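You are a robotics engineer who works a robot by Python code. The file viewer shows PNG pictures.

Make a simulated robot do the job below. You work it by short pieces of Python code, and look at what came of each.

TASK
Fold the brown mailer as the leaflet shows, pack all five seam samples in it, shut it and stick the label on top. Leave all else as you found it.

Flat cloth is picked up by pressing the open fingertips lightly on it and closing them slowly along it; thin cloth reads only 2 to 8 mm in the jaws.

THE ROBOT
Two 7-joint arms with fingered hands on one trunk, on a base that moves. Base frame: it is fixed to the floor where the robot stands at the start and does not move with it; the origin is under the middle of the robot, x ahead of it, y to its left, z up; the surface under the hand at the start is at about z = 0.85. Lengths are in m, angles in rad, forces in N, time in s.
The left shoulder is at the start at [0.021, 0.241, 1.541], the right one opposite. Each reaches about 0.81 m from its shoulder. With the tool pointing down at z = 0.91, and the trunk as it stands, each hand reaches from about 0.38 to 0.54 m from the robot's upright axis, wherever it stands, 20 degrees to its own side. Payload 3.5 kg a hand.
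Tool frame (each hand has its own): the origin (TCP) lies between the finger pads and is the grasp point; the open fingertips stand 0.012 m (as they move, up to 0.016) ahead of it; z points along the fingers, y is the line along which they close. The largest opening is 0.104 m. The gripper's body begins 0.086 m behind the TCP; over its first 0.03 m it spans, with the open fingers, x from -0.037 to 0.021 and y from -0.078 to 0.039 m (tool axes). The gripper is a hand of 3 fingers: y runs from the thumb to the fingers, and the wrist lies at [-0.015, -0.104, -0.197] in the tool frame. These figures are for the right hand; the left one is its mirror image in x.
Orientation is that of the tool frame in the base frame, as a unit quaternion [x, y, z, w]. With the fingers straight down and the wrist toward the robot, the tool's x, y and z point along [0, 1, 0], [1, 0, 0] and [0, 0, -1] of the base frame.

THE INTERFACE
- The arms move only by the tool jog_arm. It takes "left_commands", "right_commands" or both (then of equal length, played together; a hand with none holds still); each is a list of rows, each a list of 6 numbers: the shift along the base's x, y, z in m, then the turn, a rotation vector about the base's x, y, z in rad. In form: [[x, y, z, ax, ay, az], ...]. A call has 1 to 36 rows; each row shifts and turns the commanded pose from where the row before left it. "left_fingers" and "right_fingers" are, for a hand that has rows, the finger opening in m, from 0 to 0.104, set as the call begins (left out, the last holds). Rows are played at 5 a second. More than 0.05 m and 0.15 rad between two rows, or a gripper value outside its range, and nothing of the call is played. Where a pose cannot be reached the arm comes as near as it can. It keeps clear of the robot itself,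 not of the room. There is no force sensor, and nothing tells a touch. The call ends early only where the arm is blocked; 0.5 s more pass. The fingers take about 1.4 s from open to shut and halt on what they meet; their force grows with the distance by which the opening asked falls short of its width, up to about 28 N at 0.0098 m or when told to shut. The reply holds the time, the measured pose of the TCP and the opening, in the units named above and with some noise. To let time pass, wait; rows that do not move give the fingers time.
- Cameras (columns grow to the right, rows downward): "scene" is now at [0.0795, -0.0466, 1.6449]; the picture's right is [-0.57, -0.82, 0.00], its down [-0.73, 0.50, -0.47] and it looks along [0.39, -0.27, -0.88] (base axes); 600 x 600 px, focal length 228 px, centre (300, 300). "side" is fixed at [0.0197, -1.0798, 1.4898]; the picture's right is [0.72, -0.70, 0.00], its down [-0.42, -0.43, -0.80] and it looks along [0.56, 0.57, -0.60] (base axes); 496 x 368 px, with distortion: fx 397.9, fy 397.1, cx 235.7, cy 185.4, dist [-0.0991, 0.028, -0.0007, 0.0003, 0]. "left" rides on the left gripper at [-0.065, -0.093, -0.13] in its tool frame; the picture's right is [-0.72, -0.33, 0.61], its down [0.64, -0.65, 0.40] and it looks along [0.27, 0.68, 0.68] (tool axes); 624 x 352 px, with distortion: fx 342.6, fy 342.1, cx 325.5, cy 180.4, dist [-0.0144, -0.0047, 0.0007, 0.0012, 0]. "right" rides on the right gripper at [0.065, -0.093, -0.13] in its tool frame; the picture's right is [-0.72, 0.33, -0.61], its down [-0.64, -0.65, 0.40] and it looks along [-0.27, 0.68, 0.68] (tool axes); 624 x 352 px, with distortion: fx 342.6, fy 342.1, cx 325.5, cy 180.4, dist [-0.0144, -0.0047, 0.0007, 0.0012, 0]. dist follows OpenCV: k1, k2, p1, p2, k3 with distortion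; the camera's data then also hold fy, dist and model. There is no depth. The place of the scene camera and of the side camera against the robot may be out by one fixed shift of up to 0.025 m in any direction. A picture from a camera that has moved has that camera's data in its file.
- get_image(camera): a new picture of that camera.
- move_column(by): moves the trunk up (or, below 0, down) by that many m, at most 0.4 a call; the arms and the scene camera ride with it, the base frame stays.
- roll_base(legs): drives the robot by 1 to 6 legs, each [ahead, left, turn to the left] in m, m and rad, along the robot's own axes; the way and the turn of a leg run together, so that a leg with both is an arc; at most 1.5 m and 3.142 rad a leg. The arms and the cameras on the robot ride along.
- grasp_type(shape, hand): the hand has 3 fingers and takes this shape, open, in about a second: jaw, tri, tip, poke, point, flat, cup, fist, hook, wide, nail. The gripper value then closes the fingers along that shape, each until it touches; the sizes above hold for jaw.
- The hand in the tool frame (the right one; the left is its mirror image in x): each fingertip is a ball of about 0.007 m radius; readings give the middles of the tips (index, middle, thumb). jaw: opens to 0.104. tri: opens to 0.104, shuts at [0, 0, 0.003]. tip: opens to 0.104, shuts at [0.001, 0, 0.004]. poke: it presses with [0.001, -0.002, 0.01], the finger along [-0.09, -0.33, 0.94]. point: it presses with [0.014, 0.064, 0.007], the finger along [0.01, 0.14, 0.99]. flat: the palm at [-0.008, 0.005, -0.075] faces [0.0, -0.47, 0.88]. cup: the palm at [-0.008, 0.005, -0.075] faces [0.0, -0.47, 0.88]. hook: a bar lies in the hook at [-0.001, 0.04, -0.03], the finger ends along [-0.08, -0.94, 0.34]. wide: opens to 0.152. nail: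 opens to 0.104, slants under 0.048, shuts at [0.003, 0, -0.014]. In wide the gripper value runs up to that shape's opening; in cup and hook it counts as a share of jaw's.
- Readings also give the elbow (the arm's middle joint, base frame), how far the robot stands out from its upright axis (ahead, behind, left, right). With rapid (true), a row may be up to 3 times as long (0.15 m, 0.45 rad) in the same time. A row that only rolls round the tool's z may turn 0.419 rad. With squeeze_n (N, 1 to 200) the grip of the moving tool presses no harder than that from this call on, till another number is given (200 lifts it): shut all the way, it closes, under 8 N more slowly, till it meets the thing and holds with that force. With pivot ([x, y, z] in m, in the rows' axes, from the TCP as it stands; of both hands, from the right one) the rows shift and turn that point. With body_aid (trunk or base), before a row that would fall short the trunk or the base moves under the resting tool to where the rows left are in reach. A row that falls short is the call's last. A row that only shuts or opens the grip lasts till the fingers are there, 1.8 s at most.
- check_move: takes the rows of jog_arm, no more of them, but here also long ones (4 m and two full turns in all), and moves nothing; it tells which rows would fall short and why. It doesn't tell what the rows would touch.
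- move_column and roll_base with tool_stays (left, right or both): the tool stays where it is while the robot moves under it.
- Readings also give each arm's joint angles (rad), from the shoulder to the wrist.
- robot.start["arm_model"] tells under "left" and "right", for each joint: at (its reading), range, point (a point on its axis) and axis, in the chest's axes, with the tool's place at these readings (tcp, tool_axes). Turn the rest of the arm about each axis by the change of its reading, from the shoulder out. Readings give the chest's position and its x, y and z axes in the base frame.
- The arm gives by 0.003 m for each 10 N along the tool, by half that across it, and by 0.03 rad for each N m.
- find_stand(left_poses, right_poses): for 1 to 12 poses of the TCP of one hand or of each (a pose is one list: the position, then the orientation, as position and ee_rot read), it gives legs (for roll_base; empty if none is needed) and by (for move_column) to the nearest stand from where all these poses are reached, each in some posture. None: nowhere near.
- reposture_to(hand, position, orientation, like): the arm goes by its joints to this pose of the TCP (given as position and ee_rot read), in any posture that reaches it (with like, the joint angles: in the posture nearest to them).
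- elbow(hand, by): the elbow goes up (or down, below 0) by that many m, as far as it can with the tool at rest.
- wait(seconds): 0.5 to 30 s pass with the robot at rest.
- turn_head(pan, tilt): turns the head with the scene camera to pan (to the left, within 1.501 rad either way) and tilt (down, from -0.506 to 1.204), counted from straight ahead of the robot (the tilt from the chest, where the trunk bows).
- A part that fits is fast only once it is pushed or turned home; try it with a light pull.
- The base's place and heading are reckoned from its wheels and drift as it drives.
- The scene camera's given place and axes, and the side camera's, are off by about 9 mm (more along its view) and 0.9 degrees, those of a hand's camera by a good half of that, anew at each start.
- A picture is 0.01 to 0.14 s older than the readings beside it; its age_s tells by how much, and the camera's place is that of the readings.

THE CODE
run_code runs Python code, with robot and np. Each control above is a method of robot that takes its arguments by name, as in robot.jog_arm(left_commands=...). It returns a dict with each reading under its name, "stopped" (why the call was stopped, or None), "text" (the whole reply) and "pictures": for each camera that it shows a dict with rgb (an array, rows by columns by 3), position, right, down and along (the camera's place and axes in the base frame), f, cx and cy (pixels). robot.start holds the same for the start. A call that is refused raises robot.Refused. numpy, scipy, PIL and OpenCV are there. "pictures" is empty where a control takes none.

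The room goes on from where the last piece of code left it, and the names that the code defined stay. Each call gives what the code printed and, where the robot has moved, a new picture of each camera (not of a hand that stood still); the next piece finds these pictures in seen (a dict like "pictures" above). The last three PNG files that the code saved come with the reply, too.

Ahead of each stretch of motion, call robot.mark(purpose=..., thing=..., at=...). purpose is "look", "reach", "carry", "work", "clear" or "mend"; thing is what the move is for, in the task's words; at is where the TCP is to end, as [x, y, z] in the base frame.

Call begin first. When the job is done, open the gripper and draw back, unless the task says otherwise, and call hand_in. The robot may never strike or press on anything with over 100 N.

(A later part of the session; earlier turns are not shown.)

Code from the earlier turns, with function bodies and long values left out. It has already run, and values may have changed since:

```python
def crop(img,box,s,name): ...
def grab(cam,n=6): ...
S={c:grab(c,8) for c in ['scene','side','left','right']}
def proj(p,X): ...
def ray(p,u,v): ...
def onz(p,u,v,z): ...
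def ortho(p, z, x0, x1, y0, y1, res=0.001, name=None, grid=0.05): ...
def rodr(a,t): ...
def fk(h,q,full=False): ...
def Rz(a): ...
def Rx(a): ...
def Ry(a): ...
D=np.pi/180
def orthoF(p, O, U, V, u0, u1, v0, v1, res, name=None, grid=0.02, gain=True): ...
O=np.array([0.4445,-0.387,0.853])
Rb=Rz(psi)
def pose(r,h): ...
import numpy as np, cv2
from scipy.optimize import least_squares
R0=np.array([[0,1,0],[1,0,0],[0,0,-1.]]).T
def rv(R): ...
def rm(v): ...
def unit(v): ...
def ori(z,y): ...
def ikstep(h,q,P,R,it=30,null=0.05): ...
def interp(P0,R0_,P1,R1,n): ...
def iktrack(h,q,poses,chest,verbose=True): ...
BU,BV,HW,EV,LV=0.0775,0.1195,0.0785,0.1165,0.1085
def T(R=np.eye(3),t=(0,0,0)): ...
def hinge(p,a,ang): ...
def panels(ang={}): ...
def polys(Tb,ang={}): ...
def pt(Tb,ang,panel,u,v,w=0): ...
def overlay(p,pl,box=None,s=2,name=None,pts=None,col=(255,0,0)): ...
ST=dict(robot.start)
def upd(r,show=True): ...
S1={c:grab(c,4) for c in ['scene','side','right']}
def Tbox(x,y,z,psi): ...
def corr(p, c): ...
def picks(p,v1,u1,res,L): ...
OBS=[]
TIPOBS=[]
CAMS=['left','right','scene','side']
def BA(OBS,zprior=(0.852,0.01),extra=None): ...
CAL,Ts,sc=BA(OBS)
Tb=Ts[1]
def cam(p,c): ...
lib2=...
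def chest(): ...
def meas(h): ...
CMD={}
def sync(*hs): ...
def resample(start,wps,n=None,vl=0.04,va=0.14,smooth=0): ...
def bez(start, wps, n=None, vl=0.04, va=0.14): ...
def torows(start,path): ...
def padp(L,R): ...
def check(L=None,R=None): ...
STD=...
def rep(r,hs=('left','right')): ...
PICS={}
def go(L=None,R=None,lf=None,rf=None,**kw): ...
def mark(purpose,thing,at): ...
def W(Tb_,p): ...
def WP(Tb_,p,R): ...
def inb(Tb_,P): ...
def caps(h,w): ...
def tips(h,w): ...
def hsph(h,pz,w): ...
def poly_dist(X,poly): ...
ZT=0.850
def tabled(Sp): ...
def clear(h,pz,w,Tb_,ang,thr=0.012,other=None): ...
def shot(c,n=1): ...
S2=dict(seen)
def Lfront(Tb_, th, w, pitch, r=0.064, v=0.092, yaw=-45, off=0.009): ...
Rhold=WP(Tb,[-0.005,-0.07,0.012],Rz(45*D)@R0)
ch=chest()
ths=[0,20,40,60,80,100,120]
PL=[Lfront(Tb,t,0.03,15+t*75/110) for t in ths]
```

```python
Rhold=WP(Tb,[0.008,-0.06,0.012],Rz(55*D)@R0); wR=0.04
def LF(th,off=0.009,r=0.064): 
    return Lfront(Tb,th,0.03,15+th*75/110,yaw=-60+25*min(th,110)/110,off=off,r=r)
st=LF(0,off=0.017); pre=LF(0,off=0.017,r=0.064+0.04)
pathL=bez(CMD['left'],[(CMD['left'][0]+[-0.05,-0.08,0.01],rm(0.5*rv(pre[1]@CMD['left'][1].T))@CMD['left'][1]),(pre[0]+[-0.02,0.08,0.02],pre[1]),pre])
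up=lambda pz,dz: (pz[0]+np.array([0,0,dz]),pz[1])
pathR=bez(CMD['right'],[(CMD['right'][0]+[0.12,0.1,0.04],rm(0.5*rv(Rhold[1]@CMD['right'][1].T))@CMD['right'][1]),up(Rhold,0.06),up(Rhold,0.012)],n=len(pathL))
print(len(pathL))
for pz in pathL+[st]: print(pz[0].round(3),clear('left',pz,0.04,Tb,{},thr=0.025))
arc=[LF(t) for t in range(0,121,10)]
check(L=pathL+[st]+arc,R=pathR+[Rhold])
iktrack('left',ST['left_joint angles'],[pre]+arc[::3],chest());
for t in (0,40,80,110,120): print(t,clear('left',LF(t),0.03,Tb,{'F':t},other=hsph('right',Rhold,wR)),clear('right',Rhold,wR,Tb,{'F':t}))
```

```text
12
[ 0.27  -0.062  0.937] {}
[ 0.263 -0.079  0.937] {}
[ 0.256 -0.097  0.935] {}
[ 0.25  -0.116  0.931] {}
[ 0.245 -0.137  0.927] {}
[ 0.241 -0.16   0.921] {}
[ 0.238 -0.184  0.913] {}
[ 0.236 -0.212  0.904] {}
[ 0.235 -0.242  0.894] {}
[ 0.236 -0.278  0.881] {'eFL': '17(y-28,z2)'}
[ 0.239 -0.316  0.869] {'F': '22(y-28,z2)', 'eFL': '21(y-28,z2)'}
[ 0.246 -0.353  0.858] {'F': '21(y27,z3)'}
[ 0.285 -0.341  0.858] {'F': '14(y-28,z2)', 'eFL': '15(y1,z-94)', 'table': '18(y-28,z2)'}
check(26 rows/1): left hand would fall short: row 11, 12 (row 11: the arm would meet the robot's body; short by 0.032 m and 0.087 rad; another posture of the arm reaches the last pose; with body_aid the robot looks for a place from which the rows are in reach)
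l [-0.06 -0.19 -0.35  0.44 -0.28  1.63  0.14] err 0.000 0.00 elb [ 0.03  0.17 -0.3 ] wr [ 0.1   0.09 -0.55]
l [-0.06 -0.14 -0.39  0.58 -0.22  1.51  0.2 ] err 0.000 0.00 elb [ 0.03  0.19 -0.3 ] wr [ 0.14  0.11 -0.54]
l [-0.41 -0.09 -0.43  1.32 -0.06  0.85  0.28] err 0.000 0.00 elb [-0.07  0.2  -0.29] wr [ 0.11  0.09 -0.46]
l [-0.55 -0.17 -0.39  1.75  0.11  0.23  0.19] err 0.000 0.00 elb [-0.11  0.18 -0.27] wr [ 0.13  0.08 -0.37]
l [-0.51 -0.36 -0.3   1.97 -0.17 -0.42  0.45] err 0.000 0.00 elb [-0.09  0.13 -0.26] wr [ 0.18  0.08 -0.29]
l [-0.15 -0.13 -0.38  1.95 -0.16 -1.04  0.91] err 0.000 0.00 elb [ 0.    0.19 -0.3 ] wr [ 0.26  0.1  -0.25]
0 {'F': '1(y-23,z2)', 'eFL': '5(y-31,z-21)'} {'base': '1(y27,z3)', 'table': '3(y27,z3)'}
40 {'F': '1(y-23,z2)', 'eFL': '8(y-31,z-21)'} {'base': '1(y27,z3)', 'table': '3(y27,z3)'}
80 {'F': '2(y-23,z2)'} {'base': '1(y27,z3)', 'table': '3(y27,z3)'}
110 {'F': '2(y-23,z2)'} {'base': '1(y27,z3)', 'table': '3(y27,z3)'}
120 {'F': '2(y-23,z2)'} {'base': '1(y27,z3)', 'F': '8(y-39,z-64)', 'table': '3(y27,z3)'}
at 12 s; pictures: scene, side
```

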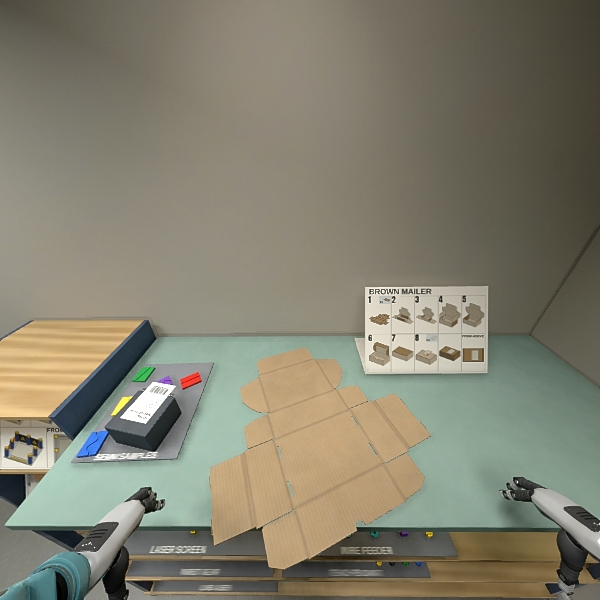

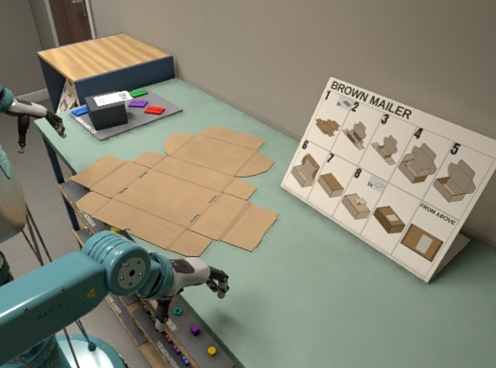

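```python
def mkLF(yaw0,el,v=0.085):
    Ra=ori(Rz(yaw0*D)@Ry(el*D)@[1,0,0],[0,0,1])
    Rb_=Ry(90*D)@ori(Rz(-35*D)@[1,0,0],[0,0,1])
    def LF(th,off=0.009,r=0.064,w=0.03):
        # wall-fixed blend from Ra (flat) to Rb_ (upright)
        f=min(th,90)/90
        Rw=rm(f*rv(Ry(-90*D)@Rb_@Ra.T))@Ra
        R=Ry((min(th,90)+0.3*max(0,th-90))*D)@Rw
        tip=pt(np.eye(4),{'F':th},'F',-BU-r,v,-off)
        return WP(Tb,tip-R@tips('left',w)[2],R)
    return LF
for yaw0,el in [(-70,20),(-78,20),(-70,30)]:
    LF=mkLF(yaw0,el)
    st=LF(0,off=0.02); pre=LF(0,off=0.02,r=0.064+0.025)
    pathL=bez(CMD['left'],[(CMD['left'][0]+[-0.0,-0.1,0.03],rm(0.5*rv(pre[1]@CMD['left'][1].T))@CMD['left'][1]),(pre[0]+[-0.03,0.06,0.02],pre[1]),pre])
    arc=[LF(t) for t in range(0,121,10)]
    print(yaw0,el,len(pathL))
    check(L=pathL+[st]+arc)
    for pz in pathL[-5:]+[st]: print('  ',pz[0].round(3),clear('left',pz,0.04,Tb,{},thr=0.02))
    for t in (0,20,40,80,110): print('  ',t,clear('left',LF(t),0.03,Tb,{'F':t},other=hsph('right',Rhold,wR)))
```

```text
-70 20 12
check(26 rows/1): left hand would fall short: row 12, 25, 26 (row 12: the arm would meet the robot's body; short by 0.026 m and 0.035 rad; another posture of the arm reaches the last pose; with body_aid the robot looks for a place from which the rows are in reach)
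   [ 0.258 -0.229  0.911] {}
   [ 0.255 -0.259  0.899] {'eFL': '18(y-28,z2)'}
   [ 0.252 -0.294  0.884] {'eFL': '3(y-28,z2)'}
   [ 0.253 -0.329  0.869] {'F': '9(y-28,z2)', 'eFL': '9(y-28,z2)'}
   [ 0.262 -0.363  0.855] {'F': '19(y27,z3)'}
   [ 0.286 -0.356  0.855] {'F': '10(y-36,z-33)', 'eFL': '5(y-38,z-72)', 'table': '15(y-28,z2)'}
   0 {'F': '-2(y-33,z-32)', 'eFL': '-3(y-35,z-38)'}
   20 {'F': '0(y-33,z-32)', 'eFL': '1(y-33,z-32)'}
   40 {'F': '1(y-23,z2)', 'eFL': '5(y-32,z-27)'}
   80 {'F': '1(y-23,z2)'}
   110 {'F': '2(y-23,z2)'}
-78 20 12
check(26 rows/1): every row is in reach
   [ 0.258 -0.227  0.912] {}
   [ 0.255 -0.257  0.9  ] {'eFL': '19(y-28,z2)'}
   [ 0.252 -0.291  0.885] {'eFL': '3(y-28,z2)'}
   [ 0.253 -0.327  0.869] {'F': '9(y-28,z2)', 'eFL': '9(y-28,z2)'}
   [ 0.262 -0.363  0.855] {'F': '17(y-35,z-27)', 'eFL': '19(y-35,z-27)'}
   [ 0.286 -0.356  0.855] {'F': '10(y-36,z-33)', 'eFL': '-3(y-38,z-81)', 'table': '15(y-28,z2)'}
   0 {'F': '-1(y-32,z-27)', 'eFL': '-7(y-38,z-64)'}
   20 {'F': '0(y-33,z-32)', 'eFL': '0(y-33,z-32)'}
   40 {'F': '1(y-23,z2)', 'eFL': '4(y-32,z-27)'}
   80 {'F': '1(y-23,z2)'}
   110 {'F': '2(y-23,z2)'}
-70 30 11
check(25 rows/1): every row is in reach
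   [ 0.26  -0.225  0.912] {}
   [ 0.256 -0.259  0.899] {}
   [ 0.254 -0.295  0.883] {'eFL': '4(y-28,z2)'}
   [ 0.256 -0.331  0.868] {'F': '9(y-28,z2)', 'eFL': '9(y-28,z2)'}
   [ 0.265 -0.366  0.854] {'F': '15(y27,z3)', 'eFL': '18(y-35,z-27)'}
   [ 0.289 -0.359  0.854] {'F': '3(y-36,z-33)', 'eFL': '0(y-39,z-55)', 'table': '16(y-28,z2)'}
   0 {'F': '-7(y-33,z-32)', 'eFL': '-9(y-33,z-32)'}
   20 {'F': '-4(y-33,z-32)', 'eFL': '-2(y-33,z-32)'}
   40 {'F': '0(y-32,z-27)', 'eFL': '3(y-32,z-27)'}
   80 {'F': '1(y-23,z2)'}
   110 {'F': '2(y-23,z2)'}
at 12 s; pictures: scene, side
```

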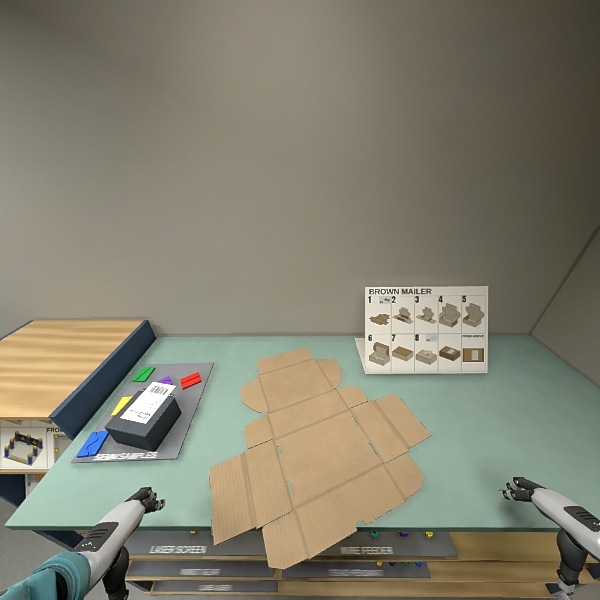

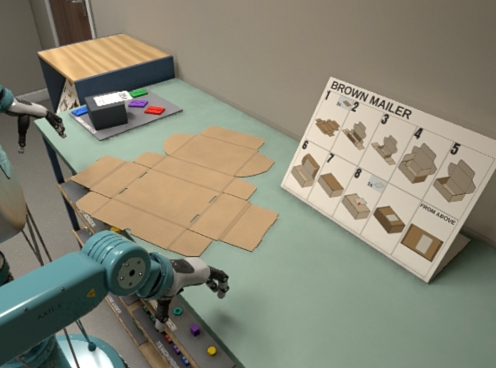

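```python
LF=mkLF(-73,26,v=0.08)
st=LF(0,off=0.026,r=0.066,w=0.04); pre=LF(0,off=0.026,r=0.066+0.027,w=0.04)
pathL=bez(CMD['left'],[(CMD['left'][0]+[-0.0,-0.15,0.03],rm(0.6*rv(pre[1]@CMD['left'][1].T))@CMD['left'][1]),(pre[0]+[-0.012,0.03,0.08],pre[1]),(pre[0]+[-0.005,0.0,0.04],pre[1]),pre],vl=0.035)
arc=[LF(t,r=0.066) for t in range(0,121,10)]
pathR=bez(CMD['right'],[(CMD['right'][0]+[0.12,0.1,0.04],rm(0.5*rv(Rhold[1]@CMD['right'][1].T))@CMD['right'][1]),up(Rhold,0.06),up(Rhold,0.012)],n=len(pathL))
check(L=pathL+[st]+arc,R=pathR+[Rhold])
for pz in pathL[-6:]+[st]: print('  ',pz[0].round(3),clear('left',pz,0.04,Tb,{},thr=0.02))
for t in (0,20,40,80,110): print('  ',t,clear('left',LF(t,r=0.066),0.03,Tb,{'F':t},other=hsph('right',Rhold,wR)))
for pz in pathR: print(pz[0].round(3),clear('right',pz,0.08,Tb,{},thr=0.02))
```

```text
check(26 rows/1): every row is in reach
   [ 0.267 -0.239  0.94 ] {}
   [ 0.264 -0.272  0.934] {}
   [ 0.261 -0.305  0.923] {}
   [ 0.259 -0.337  0.908] {}
   [ 0.259 -0.363  0.885] {'F': '9(y-28,z2)', 'eFL': '18(y-32,z-13)'}
   [ 0.262 -0.373  0.853] {'F': '16(y27,z3)'}
   [ 0.288 -0.365  0.853] {'F': '5(y-38,z-44)', 'eFL': '0(y-39,z-64)', 'table': '14(y-28,z2)'}
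   0 {'F': '-7(y-33,z-32)', 'eFL': '-6(y-35,z-38)'}
   20 {'F': '-2(y-33,z-32)', 'eFL': '0(y-33,z-32)'}
   40 {'F': '1(y-29,z-17)', 'eFL': '6(y-33,z-32)'}
   80 {'F': '1(y-23,z2)'}
   110 {'F': '2(y-23,z2)'}
[ 0.271 -0.712  0.911] {}
[ 0.291 -0.692  0.917] {}
[ 0.311 -0.671  0.921] {}
[ 0.331 -0.648  0.924] {}
[ 0.351 -0.624  0.926] {}
[ 0.37  -0.6    0.926] {}
[ 0.389 -0.574  0.925] {}
[ 0.407 -0.547  0.923] {}
[ 0.425 -0.519  0.919] {}
[ 0.443 -0.491  0.912] {}
[ 0.458 -0.465  0.9  ] {}
[ 0.469 -0.447  0.876] {'base': '13(y47,z3)', 'table': '15(y47,z3)'}
at 12 s; pictures: scene, side
```

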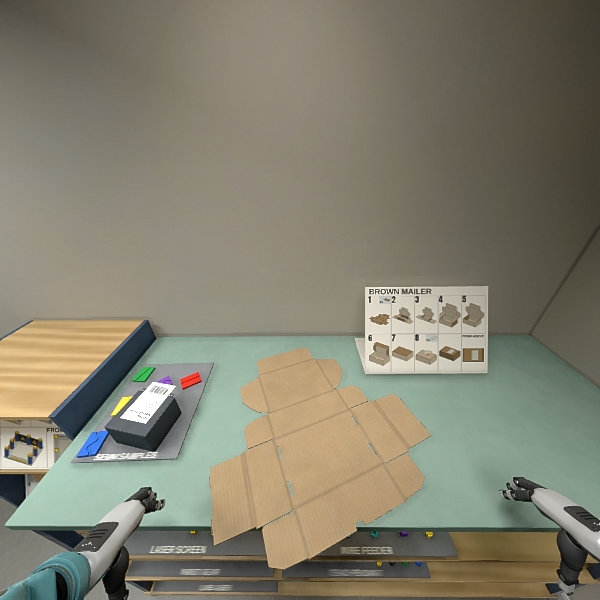

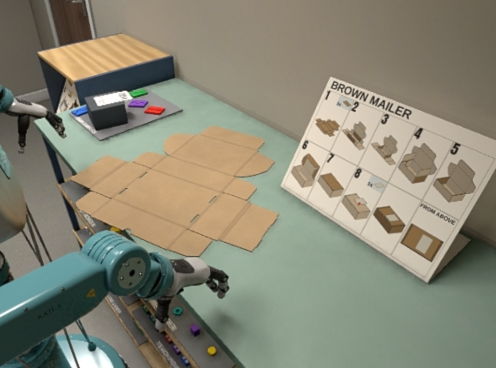

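```python
def ease(start,path,k=2):
    # split the last row into k+1 shrinking rows
    a=path[-2] if len(path)>1 else start; b=path[-1]; w=rv(b[1]@a[1].T)
    fs={1:[0.7,1],2:[0.55,0.87,1]}[k]
    return path[:-1]+[(a[0]+f*(b[0]-a[0]),rm(f*w)@a[1]) for f in fs]
mark('reach','brown mailer',Rhold[0])
go(L=ease(CMD['left'],pathL),R=ease(CMD['right'],pathR),lf=0.04,rf=0.04)
print(list(PICS))
def ov(c,ang,box=None,s=2,name='a.png',hands=(),Tb_=None,p=None):
    p=cam(p or PICS[c],c); pts=[]
    for h in hands:
        P_,R_=meas(h); pts+=[np.r_[P_+R_@np.array(t),0.007] for t in ST[h+'_fingertips']]
    overlay(p,polys(Tb if Tb_ is None else Tb_,ang) if ang is not None else None,box,s,name,pts)
for c in ['scene','side','left','right']: PICS[c]=robot.get_image(camera=c)['pictures'][c]
ov('scene',{},(170,360,450,600),4,'a.png',('left','right'))
ov('left',{},None,2,'b.png',('left',))
ov('right',{},None,2,'c.png',('right','left'))
```

```text
l P [ 0.261  -0.3722  0.8519] err mm [-1.3  0.6 -0.7] rot [-0.001  0.002  0.004] w 0.0389 q [-0.27 -0.03 -0.37  1.19 -0.72  0.96  0.43] 
    tips [[-0.0057, 0.0273, 0.005], [0.011, 0.0268, 0.0045], [-0.0002, -0.0271, 0.0036]]
 r P [ 0.4693 -0.447   0.8748] err mm [ 0.8 -0.3 -1.3] rot [-0.001  0.004  0.003] w 0.0404 q [ 0.67  0.37 -0.75  1.21  1.18 -1.11 -0.98] 
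    tips [[0.0061, 0.0269, 0.005], [-0.0112, 0.0266, 0.0045], [0.0001, -0.0281, 0.0026]]
 t 14.8 chest z 1.3342 stopped None {"left joints allow a turn about the tool's z of": [2.793, 0.0], "right joints allow a turn about the tool's z of": [1.92, -0.698]}
[]
at 15 s; pictures: scene, right, left, side, a.png, b.png, c.png
```

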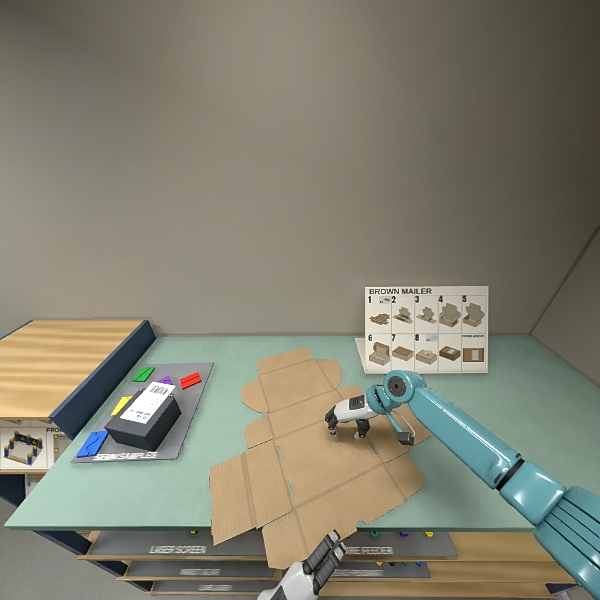

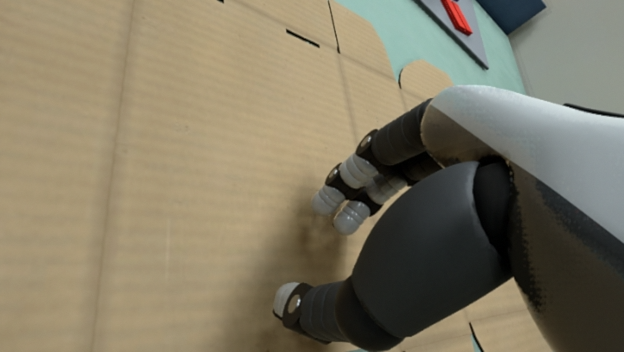

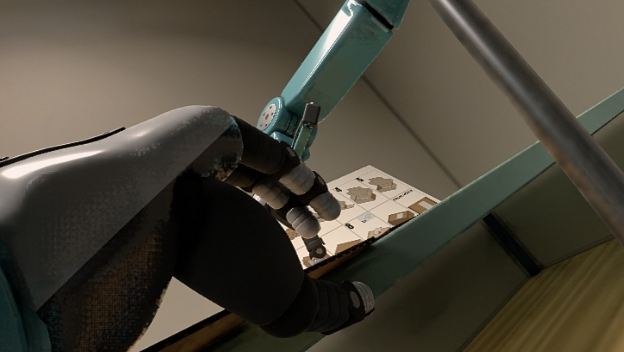

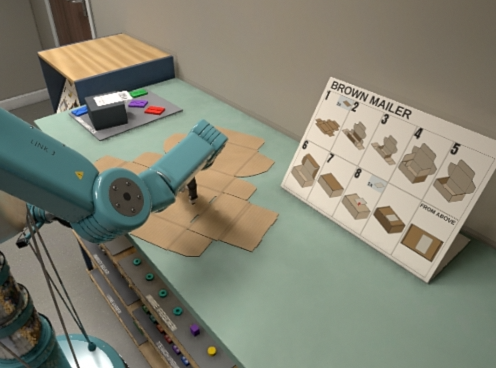

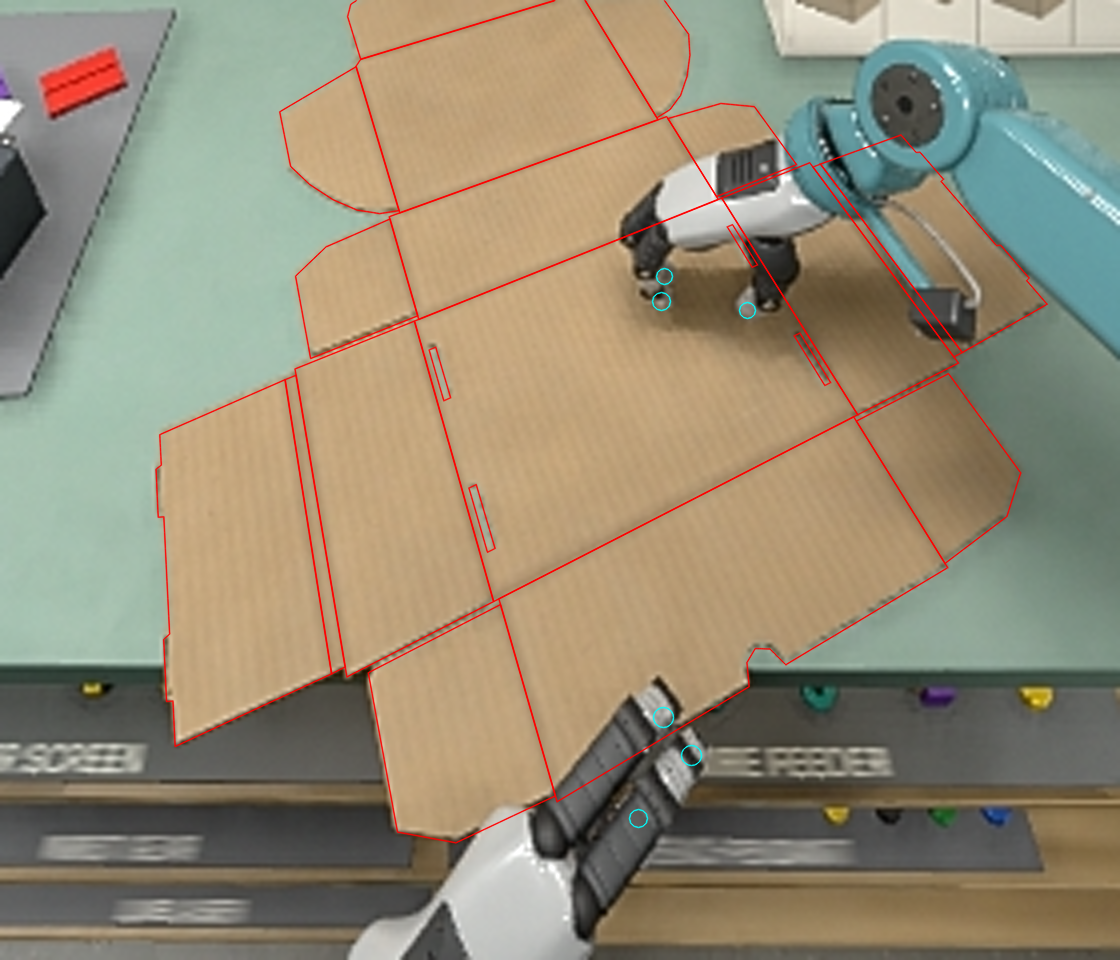

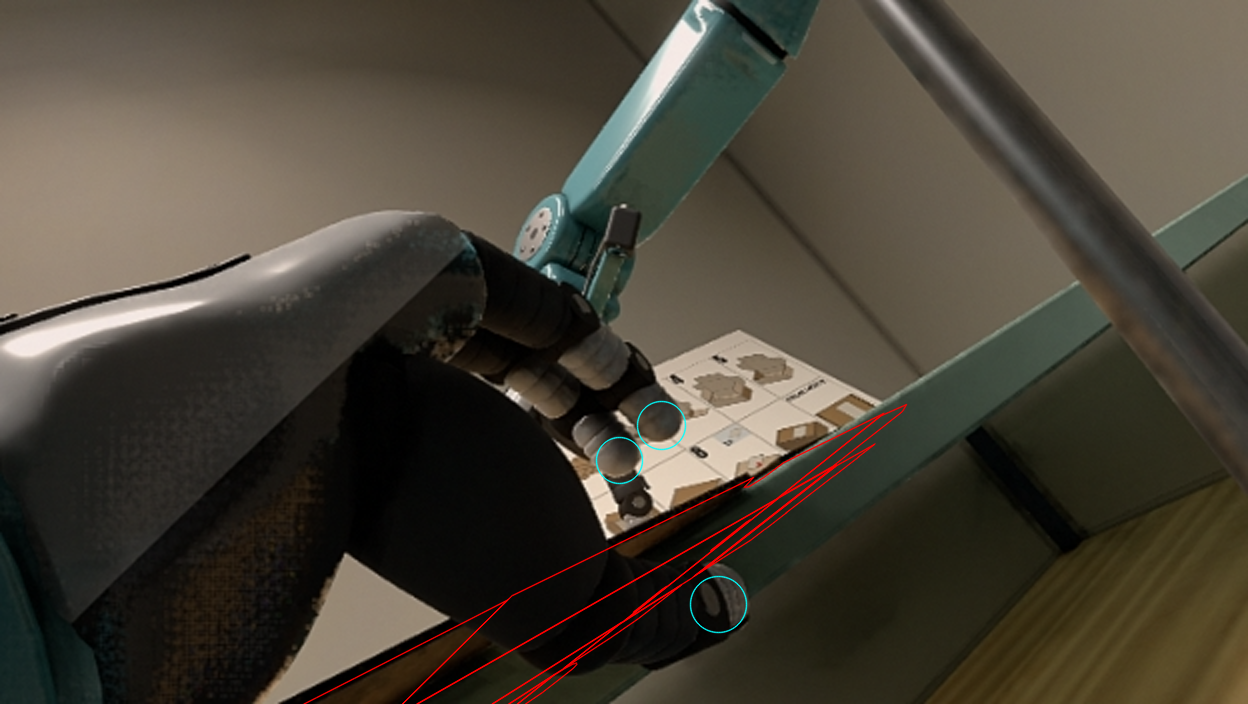

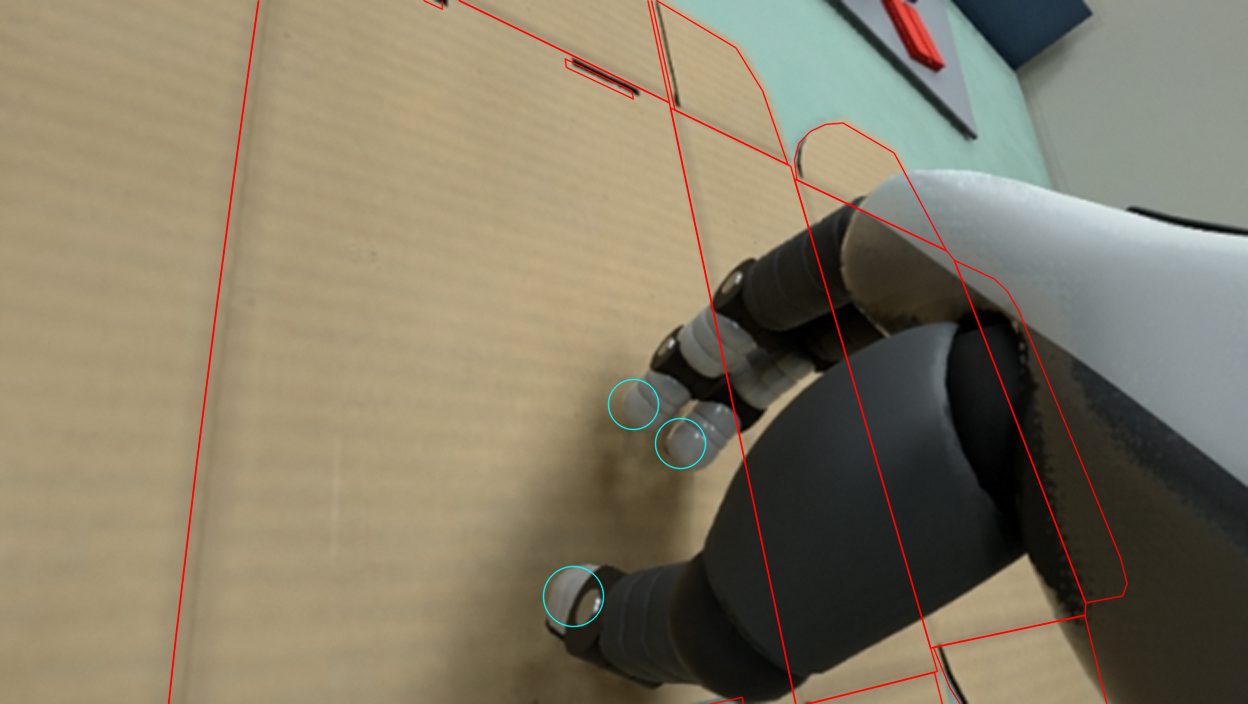

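```python
mark('reach','brown mailer front wall',st[0])
Rh=(np.r_[Rhold[0][:2],0.8655],Rhold[1])
go(L=resample(CMD['left'],[st],n=3),R=resample(CMD['right'],[Rh],n=3))
```

```text
l P [ 0.2857 -0.3645  0.8512] err mm [-2.4  0.5 -1.4] rot [-0.002  0.002  0.004] w 0.0389 q [-0.21 -0.01 -0.36  1.15 -0.71  0.95  0.47] 
    tips [[-0.0057, 0.0273, 0.005], [0.011, 0.0268, 0.0045], [-0.0002, -0.0271, 0.0036]]
 r P [ 0.4689 -0.4471  0.8651] err mm [ 0.4 -0.4 -0.4] rot [-0.001  0.004  0.001] w 0.0404 q [ 0.66  0.36 -0.75  1.17  1.19 -1.09 -1.01] 
    tips [[0.0061, 0.0269, 0.005], [-0.0112, 0.0266, 0.0045], [0.0001, -0.0281, 0.0026]]
 t 15.9 chest z 1.3342 stopped None {"left joints allow a turn about the tool's z of": [2.967, 0.0], "right joints allow a turn about the tool's z of": [1.92, -0.698]}
at 16 s; pictures: scene, right, left, side
```

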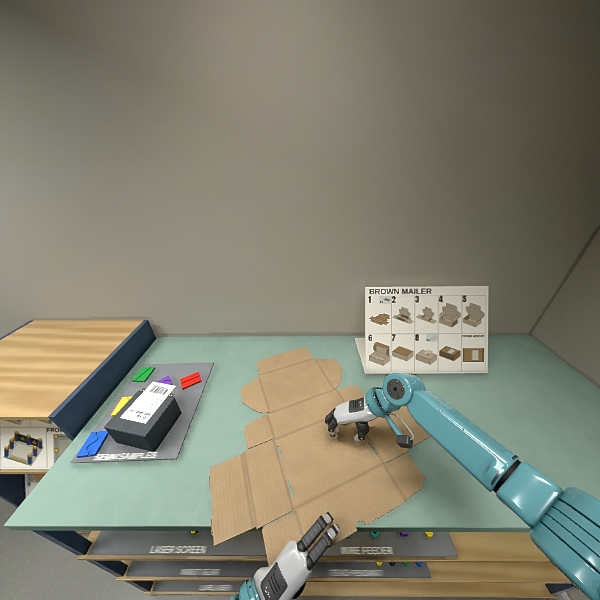

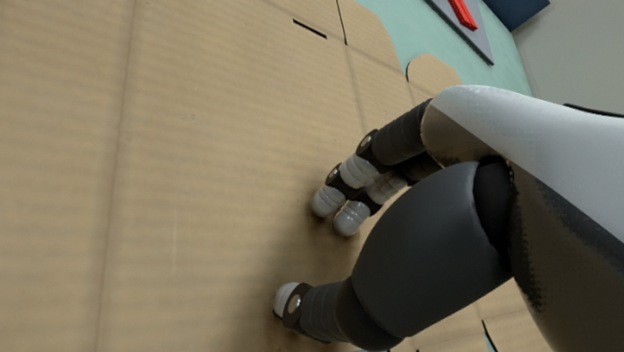

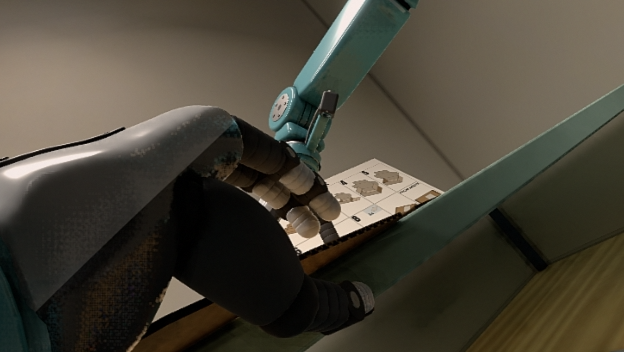

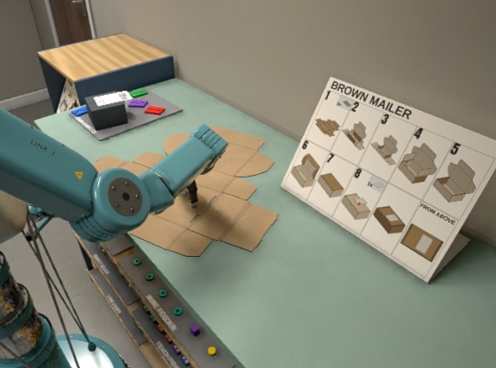

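```python
mark('work','brown mailer floor',[0.469,-0.447,0.8625])
go(R=[up(CMD['right'],-0.003)])
print(ST['left_position'])
```

```text
r P [ 0.4691 -0.4467  0.8648] err mm [0.6 0.  2.3] rot [ 0.002  0.002 -0.   ] w 0.0404 q [ 0.66  0.36 -0.75  1.17  1.19 -1.09 -1.02] 
    tips [[0.0061, 0.0269, 0.005], [-0.0112, 0.0266, 0.0045], [0.0001, -0.0281, 0.0026]]
 t 16.3 chest z 1.3348 stopped None {"right joints allow a turn about the tool's z of": [1.92, -0.698]}
[0.286, -0.3644, 0.8516]
at 16 s; pictures: scene, side
```

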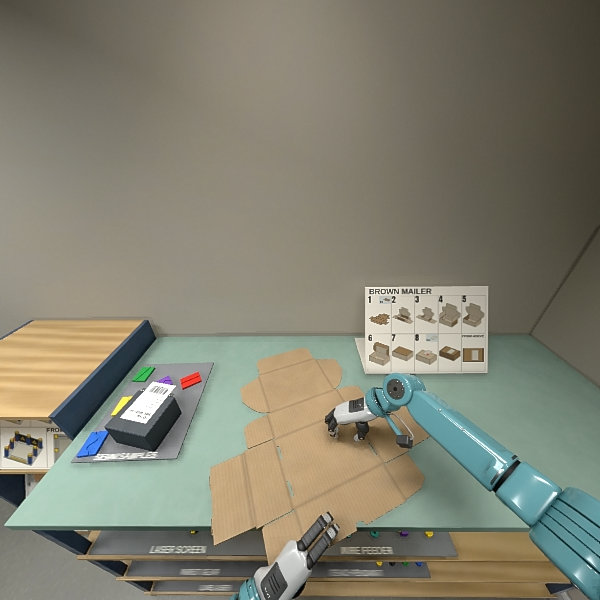

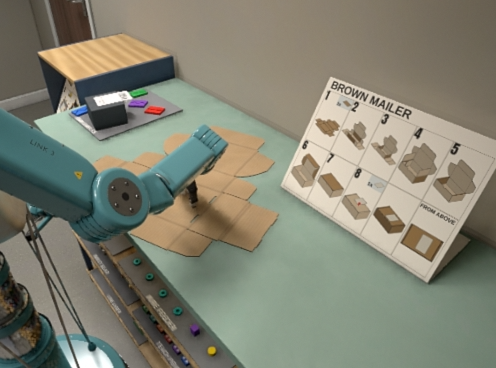

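```python
arc=[LF(t,r=0.066,w=0.04,off=0.009) for t in range(0,106,5)]
path=resample(CMD['left'],arc,vl=0.012,va=0.12)
print(len(path))
if check(L=path):
    mark('work','brown mailer front wall',path[-1][0])
    go(L=path)
def pics(*cs):
    for c in cs or ['scene','side','left','right']: PICS[c]=robot.get_image(camera=c)['pictures'][c]
pics()
A={'F':105}
ov('scene',A,(170,360,450,600),4,'a.png',('left','right'))
ov('left',A,None,2,'b.png',('left',))
ov('right',A,None,2,'c.png',('right','left'))
```

```text
16
check(16 rows/1): left hand would fall short: row 16 (row 16: the arm would meet the robot's body; short by 0.006 m and 0.017 rad; another posture of the arm reaches the last pose; with body_aid the robot looks for a place from which the rows are in reach)
at 16 s; pictures: scene, side, a.png, b.png, c.png
```

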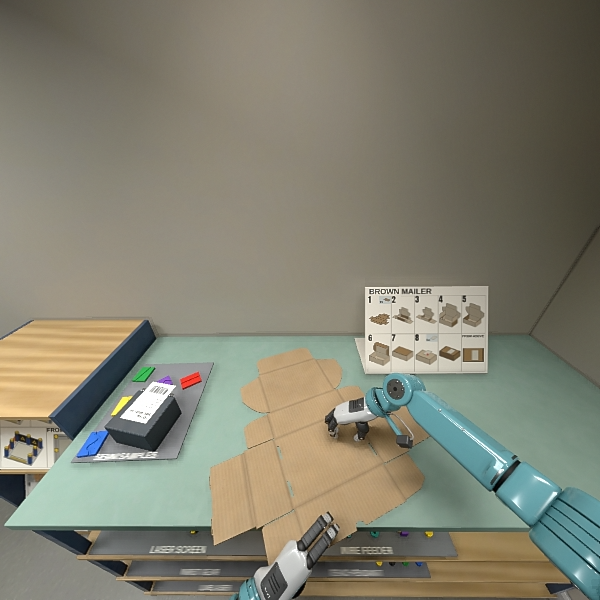

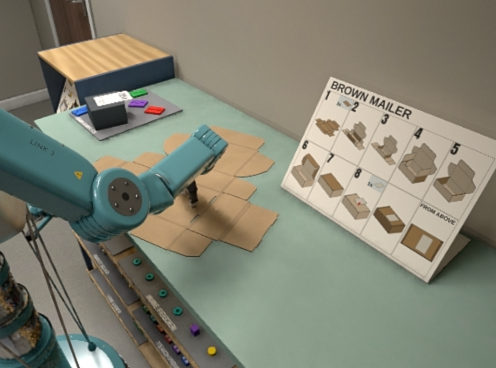

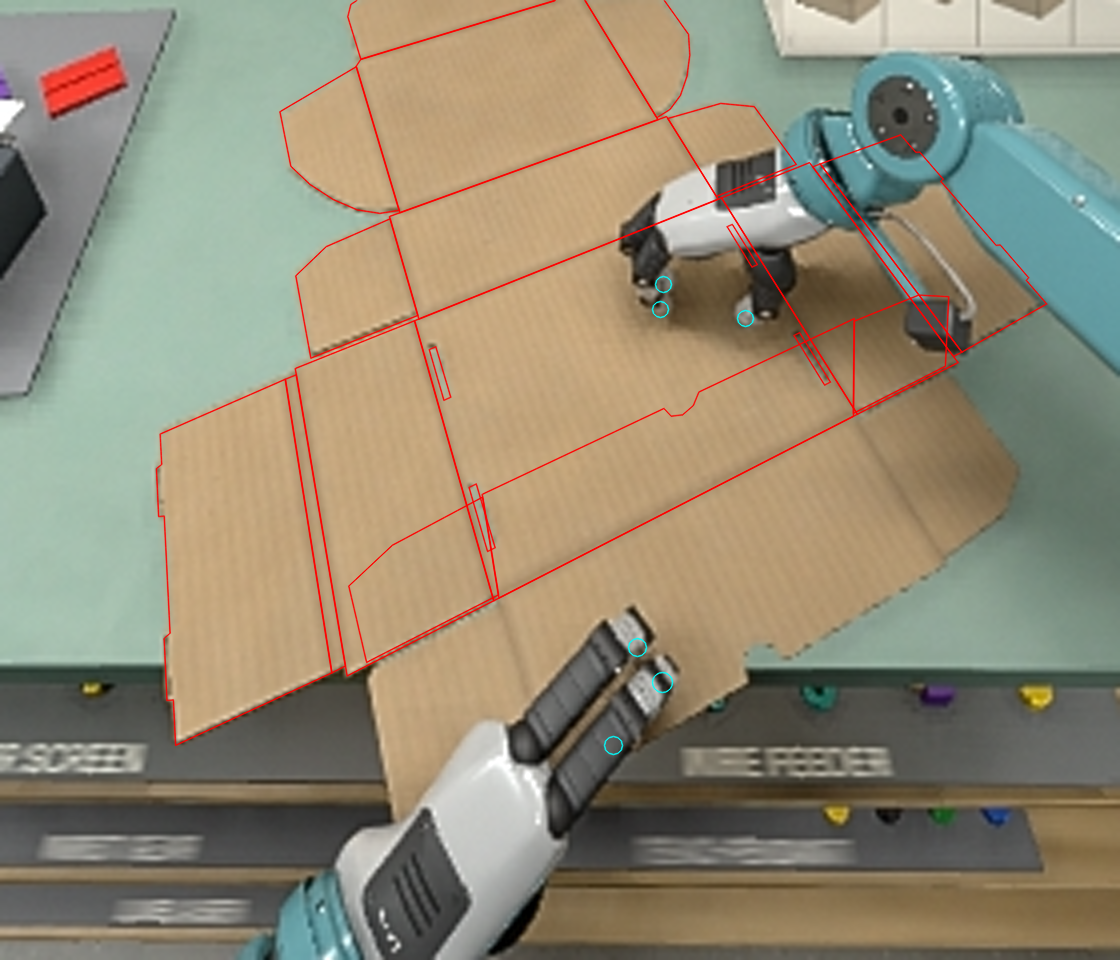

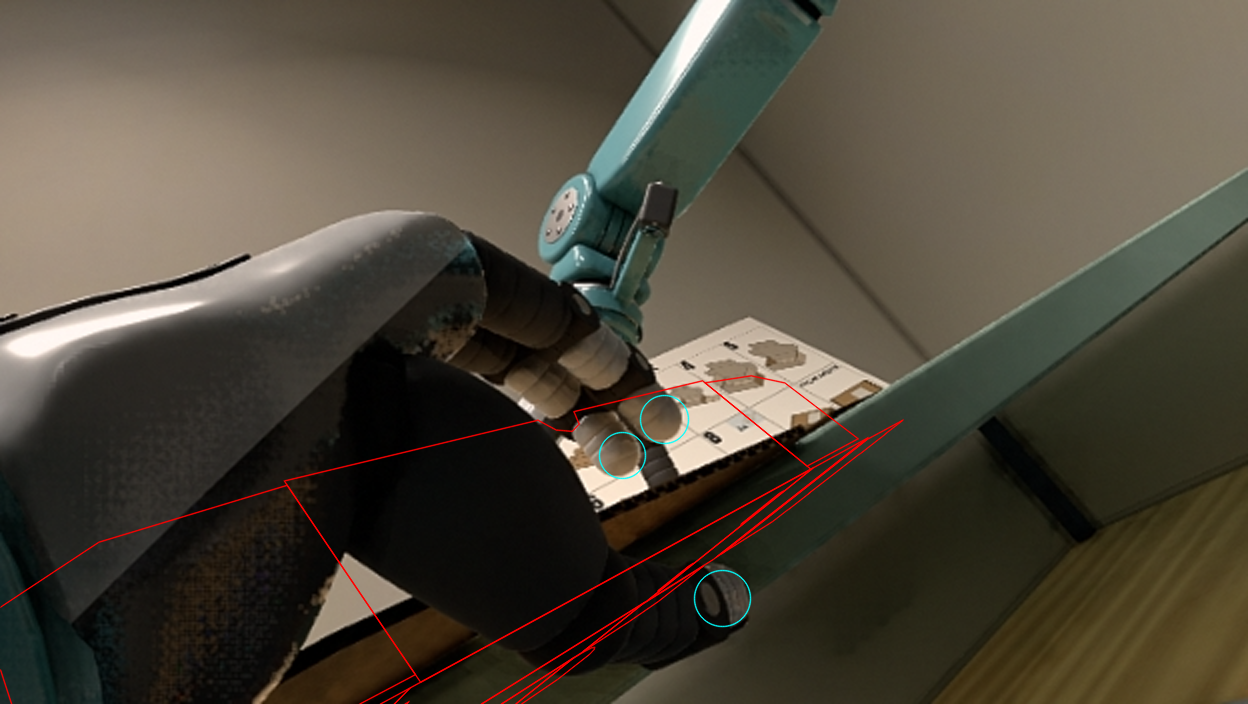

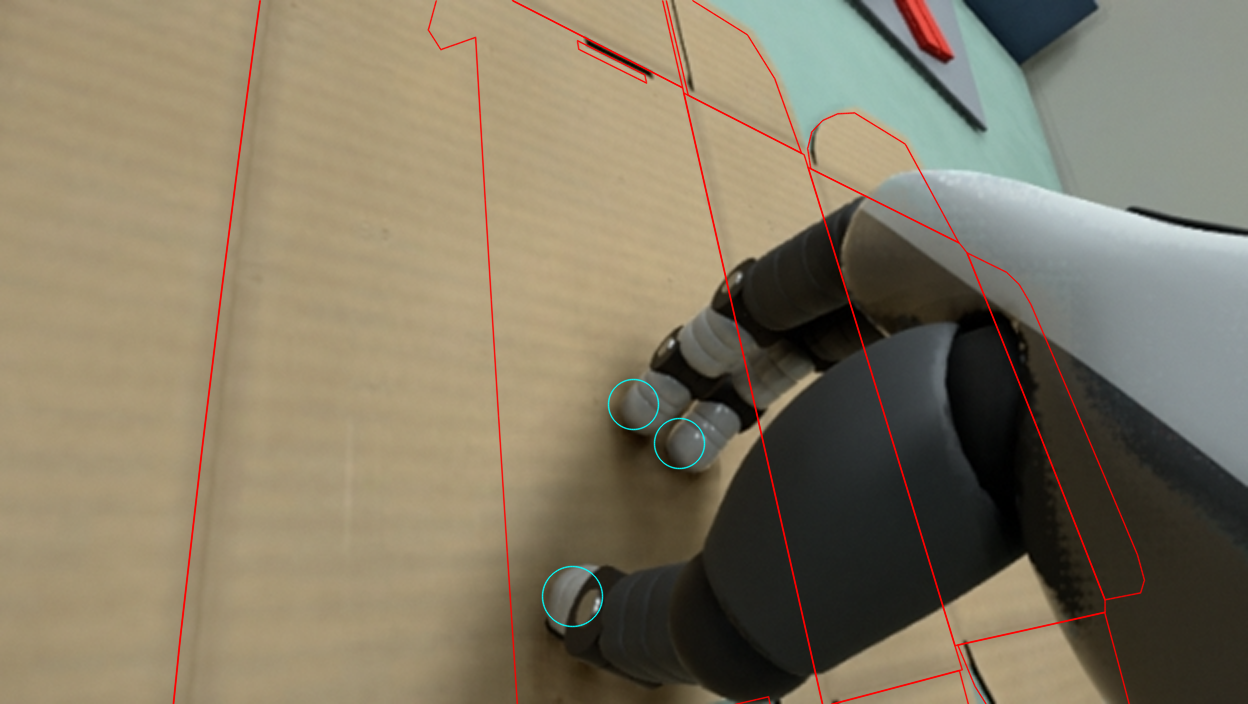

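```python
def mkLF(yaw0,el,v=0.08,yaw1=-35,k=0.3,TB=None):
    Ra=ori(Rz(yaw0*D)@Ry(el*D)@[1,0,0],[0,0,1])
    Rb_=Ry(90*D)@ori(Rz(yaw1*D)@[1,0,0],[0,0,1])
    def LF(th,off=0.009,r=0.066,w=0.04):
        f=min(th,90)/90
        Rw=rm(f*rv(Ry(-90*D)@Rb_@Ra.T))@Ra
        R=Ry((min(th,90)+k*max(0,th-90))*D)@Rw
        tip=pt(np.eye(4),{'F':th},'F',-BU-r,v,-off)
        return WP(Tb,tip-R@tips('left',w)[2],R)
    return LF
for yaw1,k in [(-50,0.3),(-50,0.8),(-35,0.8)]:
    LF=mkLF(-73,26,yaw1=yaw1,k=k)
    path=resample(CMD['left'],[LF(t) for t in range(0,121,5)],vl=0.012,va=0.12)
    print(yaw1,k);check(L=path)
    for t in (0,20,40,80,110,120): print('  ',t,clear('left',LF(t),0.04,Tb,{'F':t},other=hsph('right',meas('right'),wR)))
```

```text
-50 0.3
check(17 rows/1): every row is in reach
   0 {'F': '-9(y-36,z-33)', 'eFL': '-7(y-36,z-33)'}
   20 {'F': '-5(y-36,z-33)', 'eFL': '-3(y-36,z-33)'}
   40 {'F': '0(y-35,z-27)', 'eFL': '1(y-36,z-33)'}
   80 {'F': '1(y-28,z2)', 'eFL': '11(y-36,z-33)'}
   110 {'F': '2(y-28,z2)'}
   120 {'F': '2(y-28,z2)'}
-50 0.8
check(18 rows/1): every row is in reach
   0 {'F': '-9(y-36,z-33)', 'eFL': '-7(y-36,z-33)'}
   20 {'F': '-5(y-36,z-33)', 'eFL': '-3(y-36,z-33)'}
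   40 {'F': '0(y-35,z-27)', 'eFL': '1(y-36,z-33)'}
   80 {'F': '1(y-28,z2)', 'eFL': '11(y-36,z-33)'}
   110 {'F': '2(y-28,z2)'}
   120 {'F': '2(y-28,z2)'}
-35 0.8
check(18 rows/1): left hand would fall short: row 16, 17, 18 (row 16: joint 5 at its end (1 is at the shoulder); short by 0.01 m and 0.122 rad; another posture of the arm reaches the last pose; with body_aid the robot looks for a place from which the rows are in reach)
   0 {'F': '-9(y-36,z-33)', 'eFL': '-7(y-36,z-33)'}
   20 {'F': '-4(y-36,z-33)', 'eFL': '-1(y-36,z-33)'}
   40 {'F': '0(y-34,z-21)', 'eFL': '4(y-36,z-33)'}
   80 {'F': '1(y-28,z2)'}
   110 {'F': '2(y-28,z2)'}
   120 {'F': '2(y-28,z2)'}
at 16 s; pictures: scene, side
```

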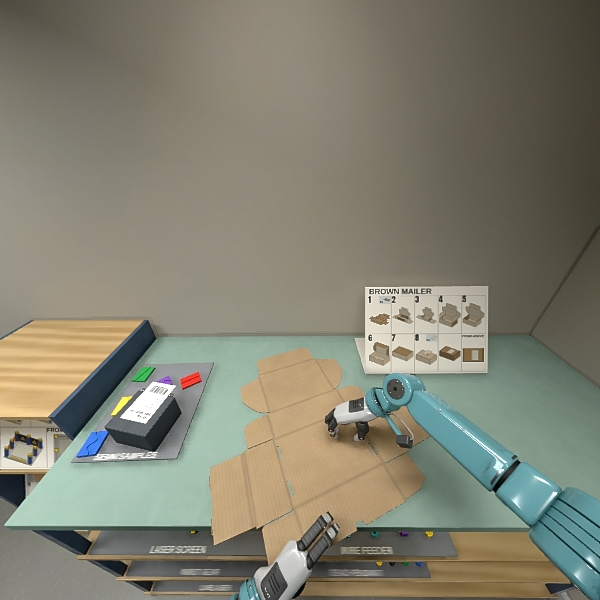

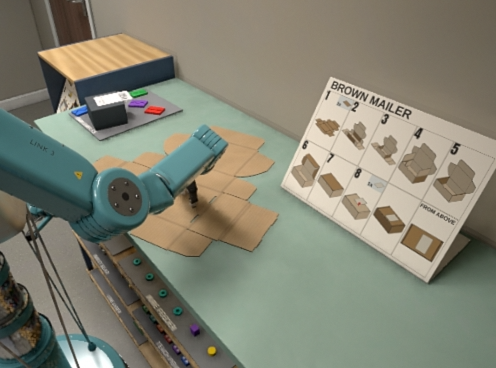

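```python
LF=mkLF(-73,26,yaw1=-50,k=0.3)
path=resample(CMD['left'],[LF(t) for t in range(0,111,5)],vl=0.012,va=0.12)
mark('work','brown mailer front wall',path[-1][0])
go(L=path)
pics()
A={'F':110}
ov('scene',A,(170,360,450,600),4,'a.png',('left','right'))
ov('left',A,None,2,'b.png',('left',))
ov('right',A,None,2,'c.png',('right','left'))
```

```text
l P [ 0.3847 -0.3236  0.9159] err mm [-0.9 -0.3 -0.3] rot [-0.003  0.002 -0.001] w 0.0386 q [-0.1   0.18 -0.58  1.92 -0.09 -0.75  1.39] 
    tips [[-0.0057, 0.0273, 0.005], [0.011, 0.0268, 0.0045], [-0.003, -0.0239, 0.0021]]
 t 20.0 chest z 1.3359 stopped None {"left joints allow a turn about the tool's z of": [5.585, -0.349]}
at 20 s; pictures: scene, left, side, a.png, b.png, c.png
```

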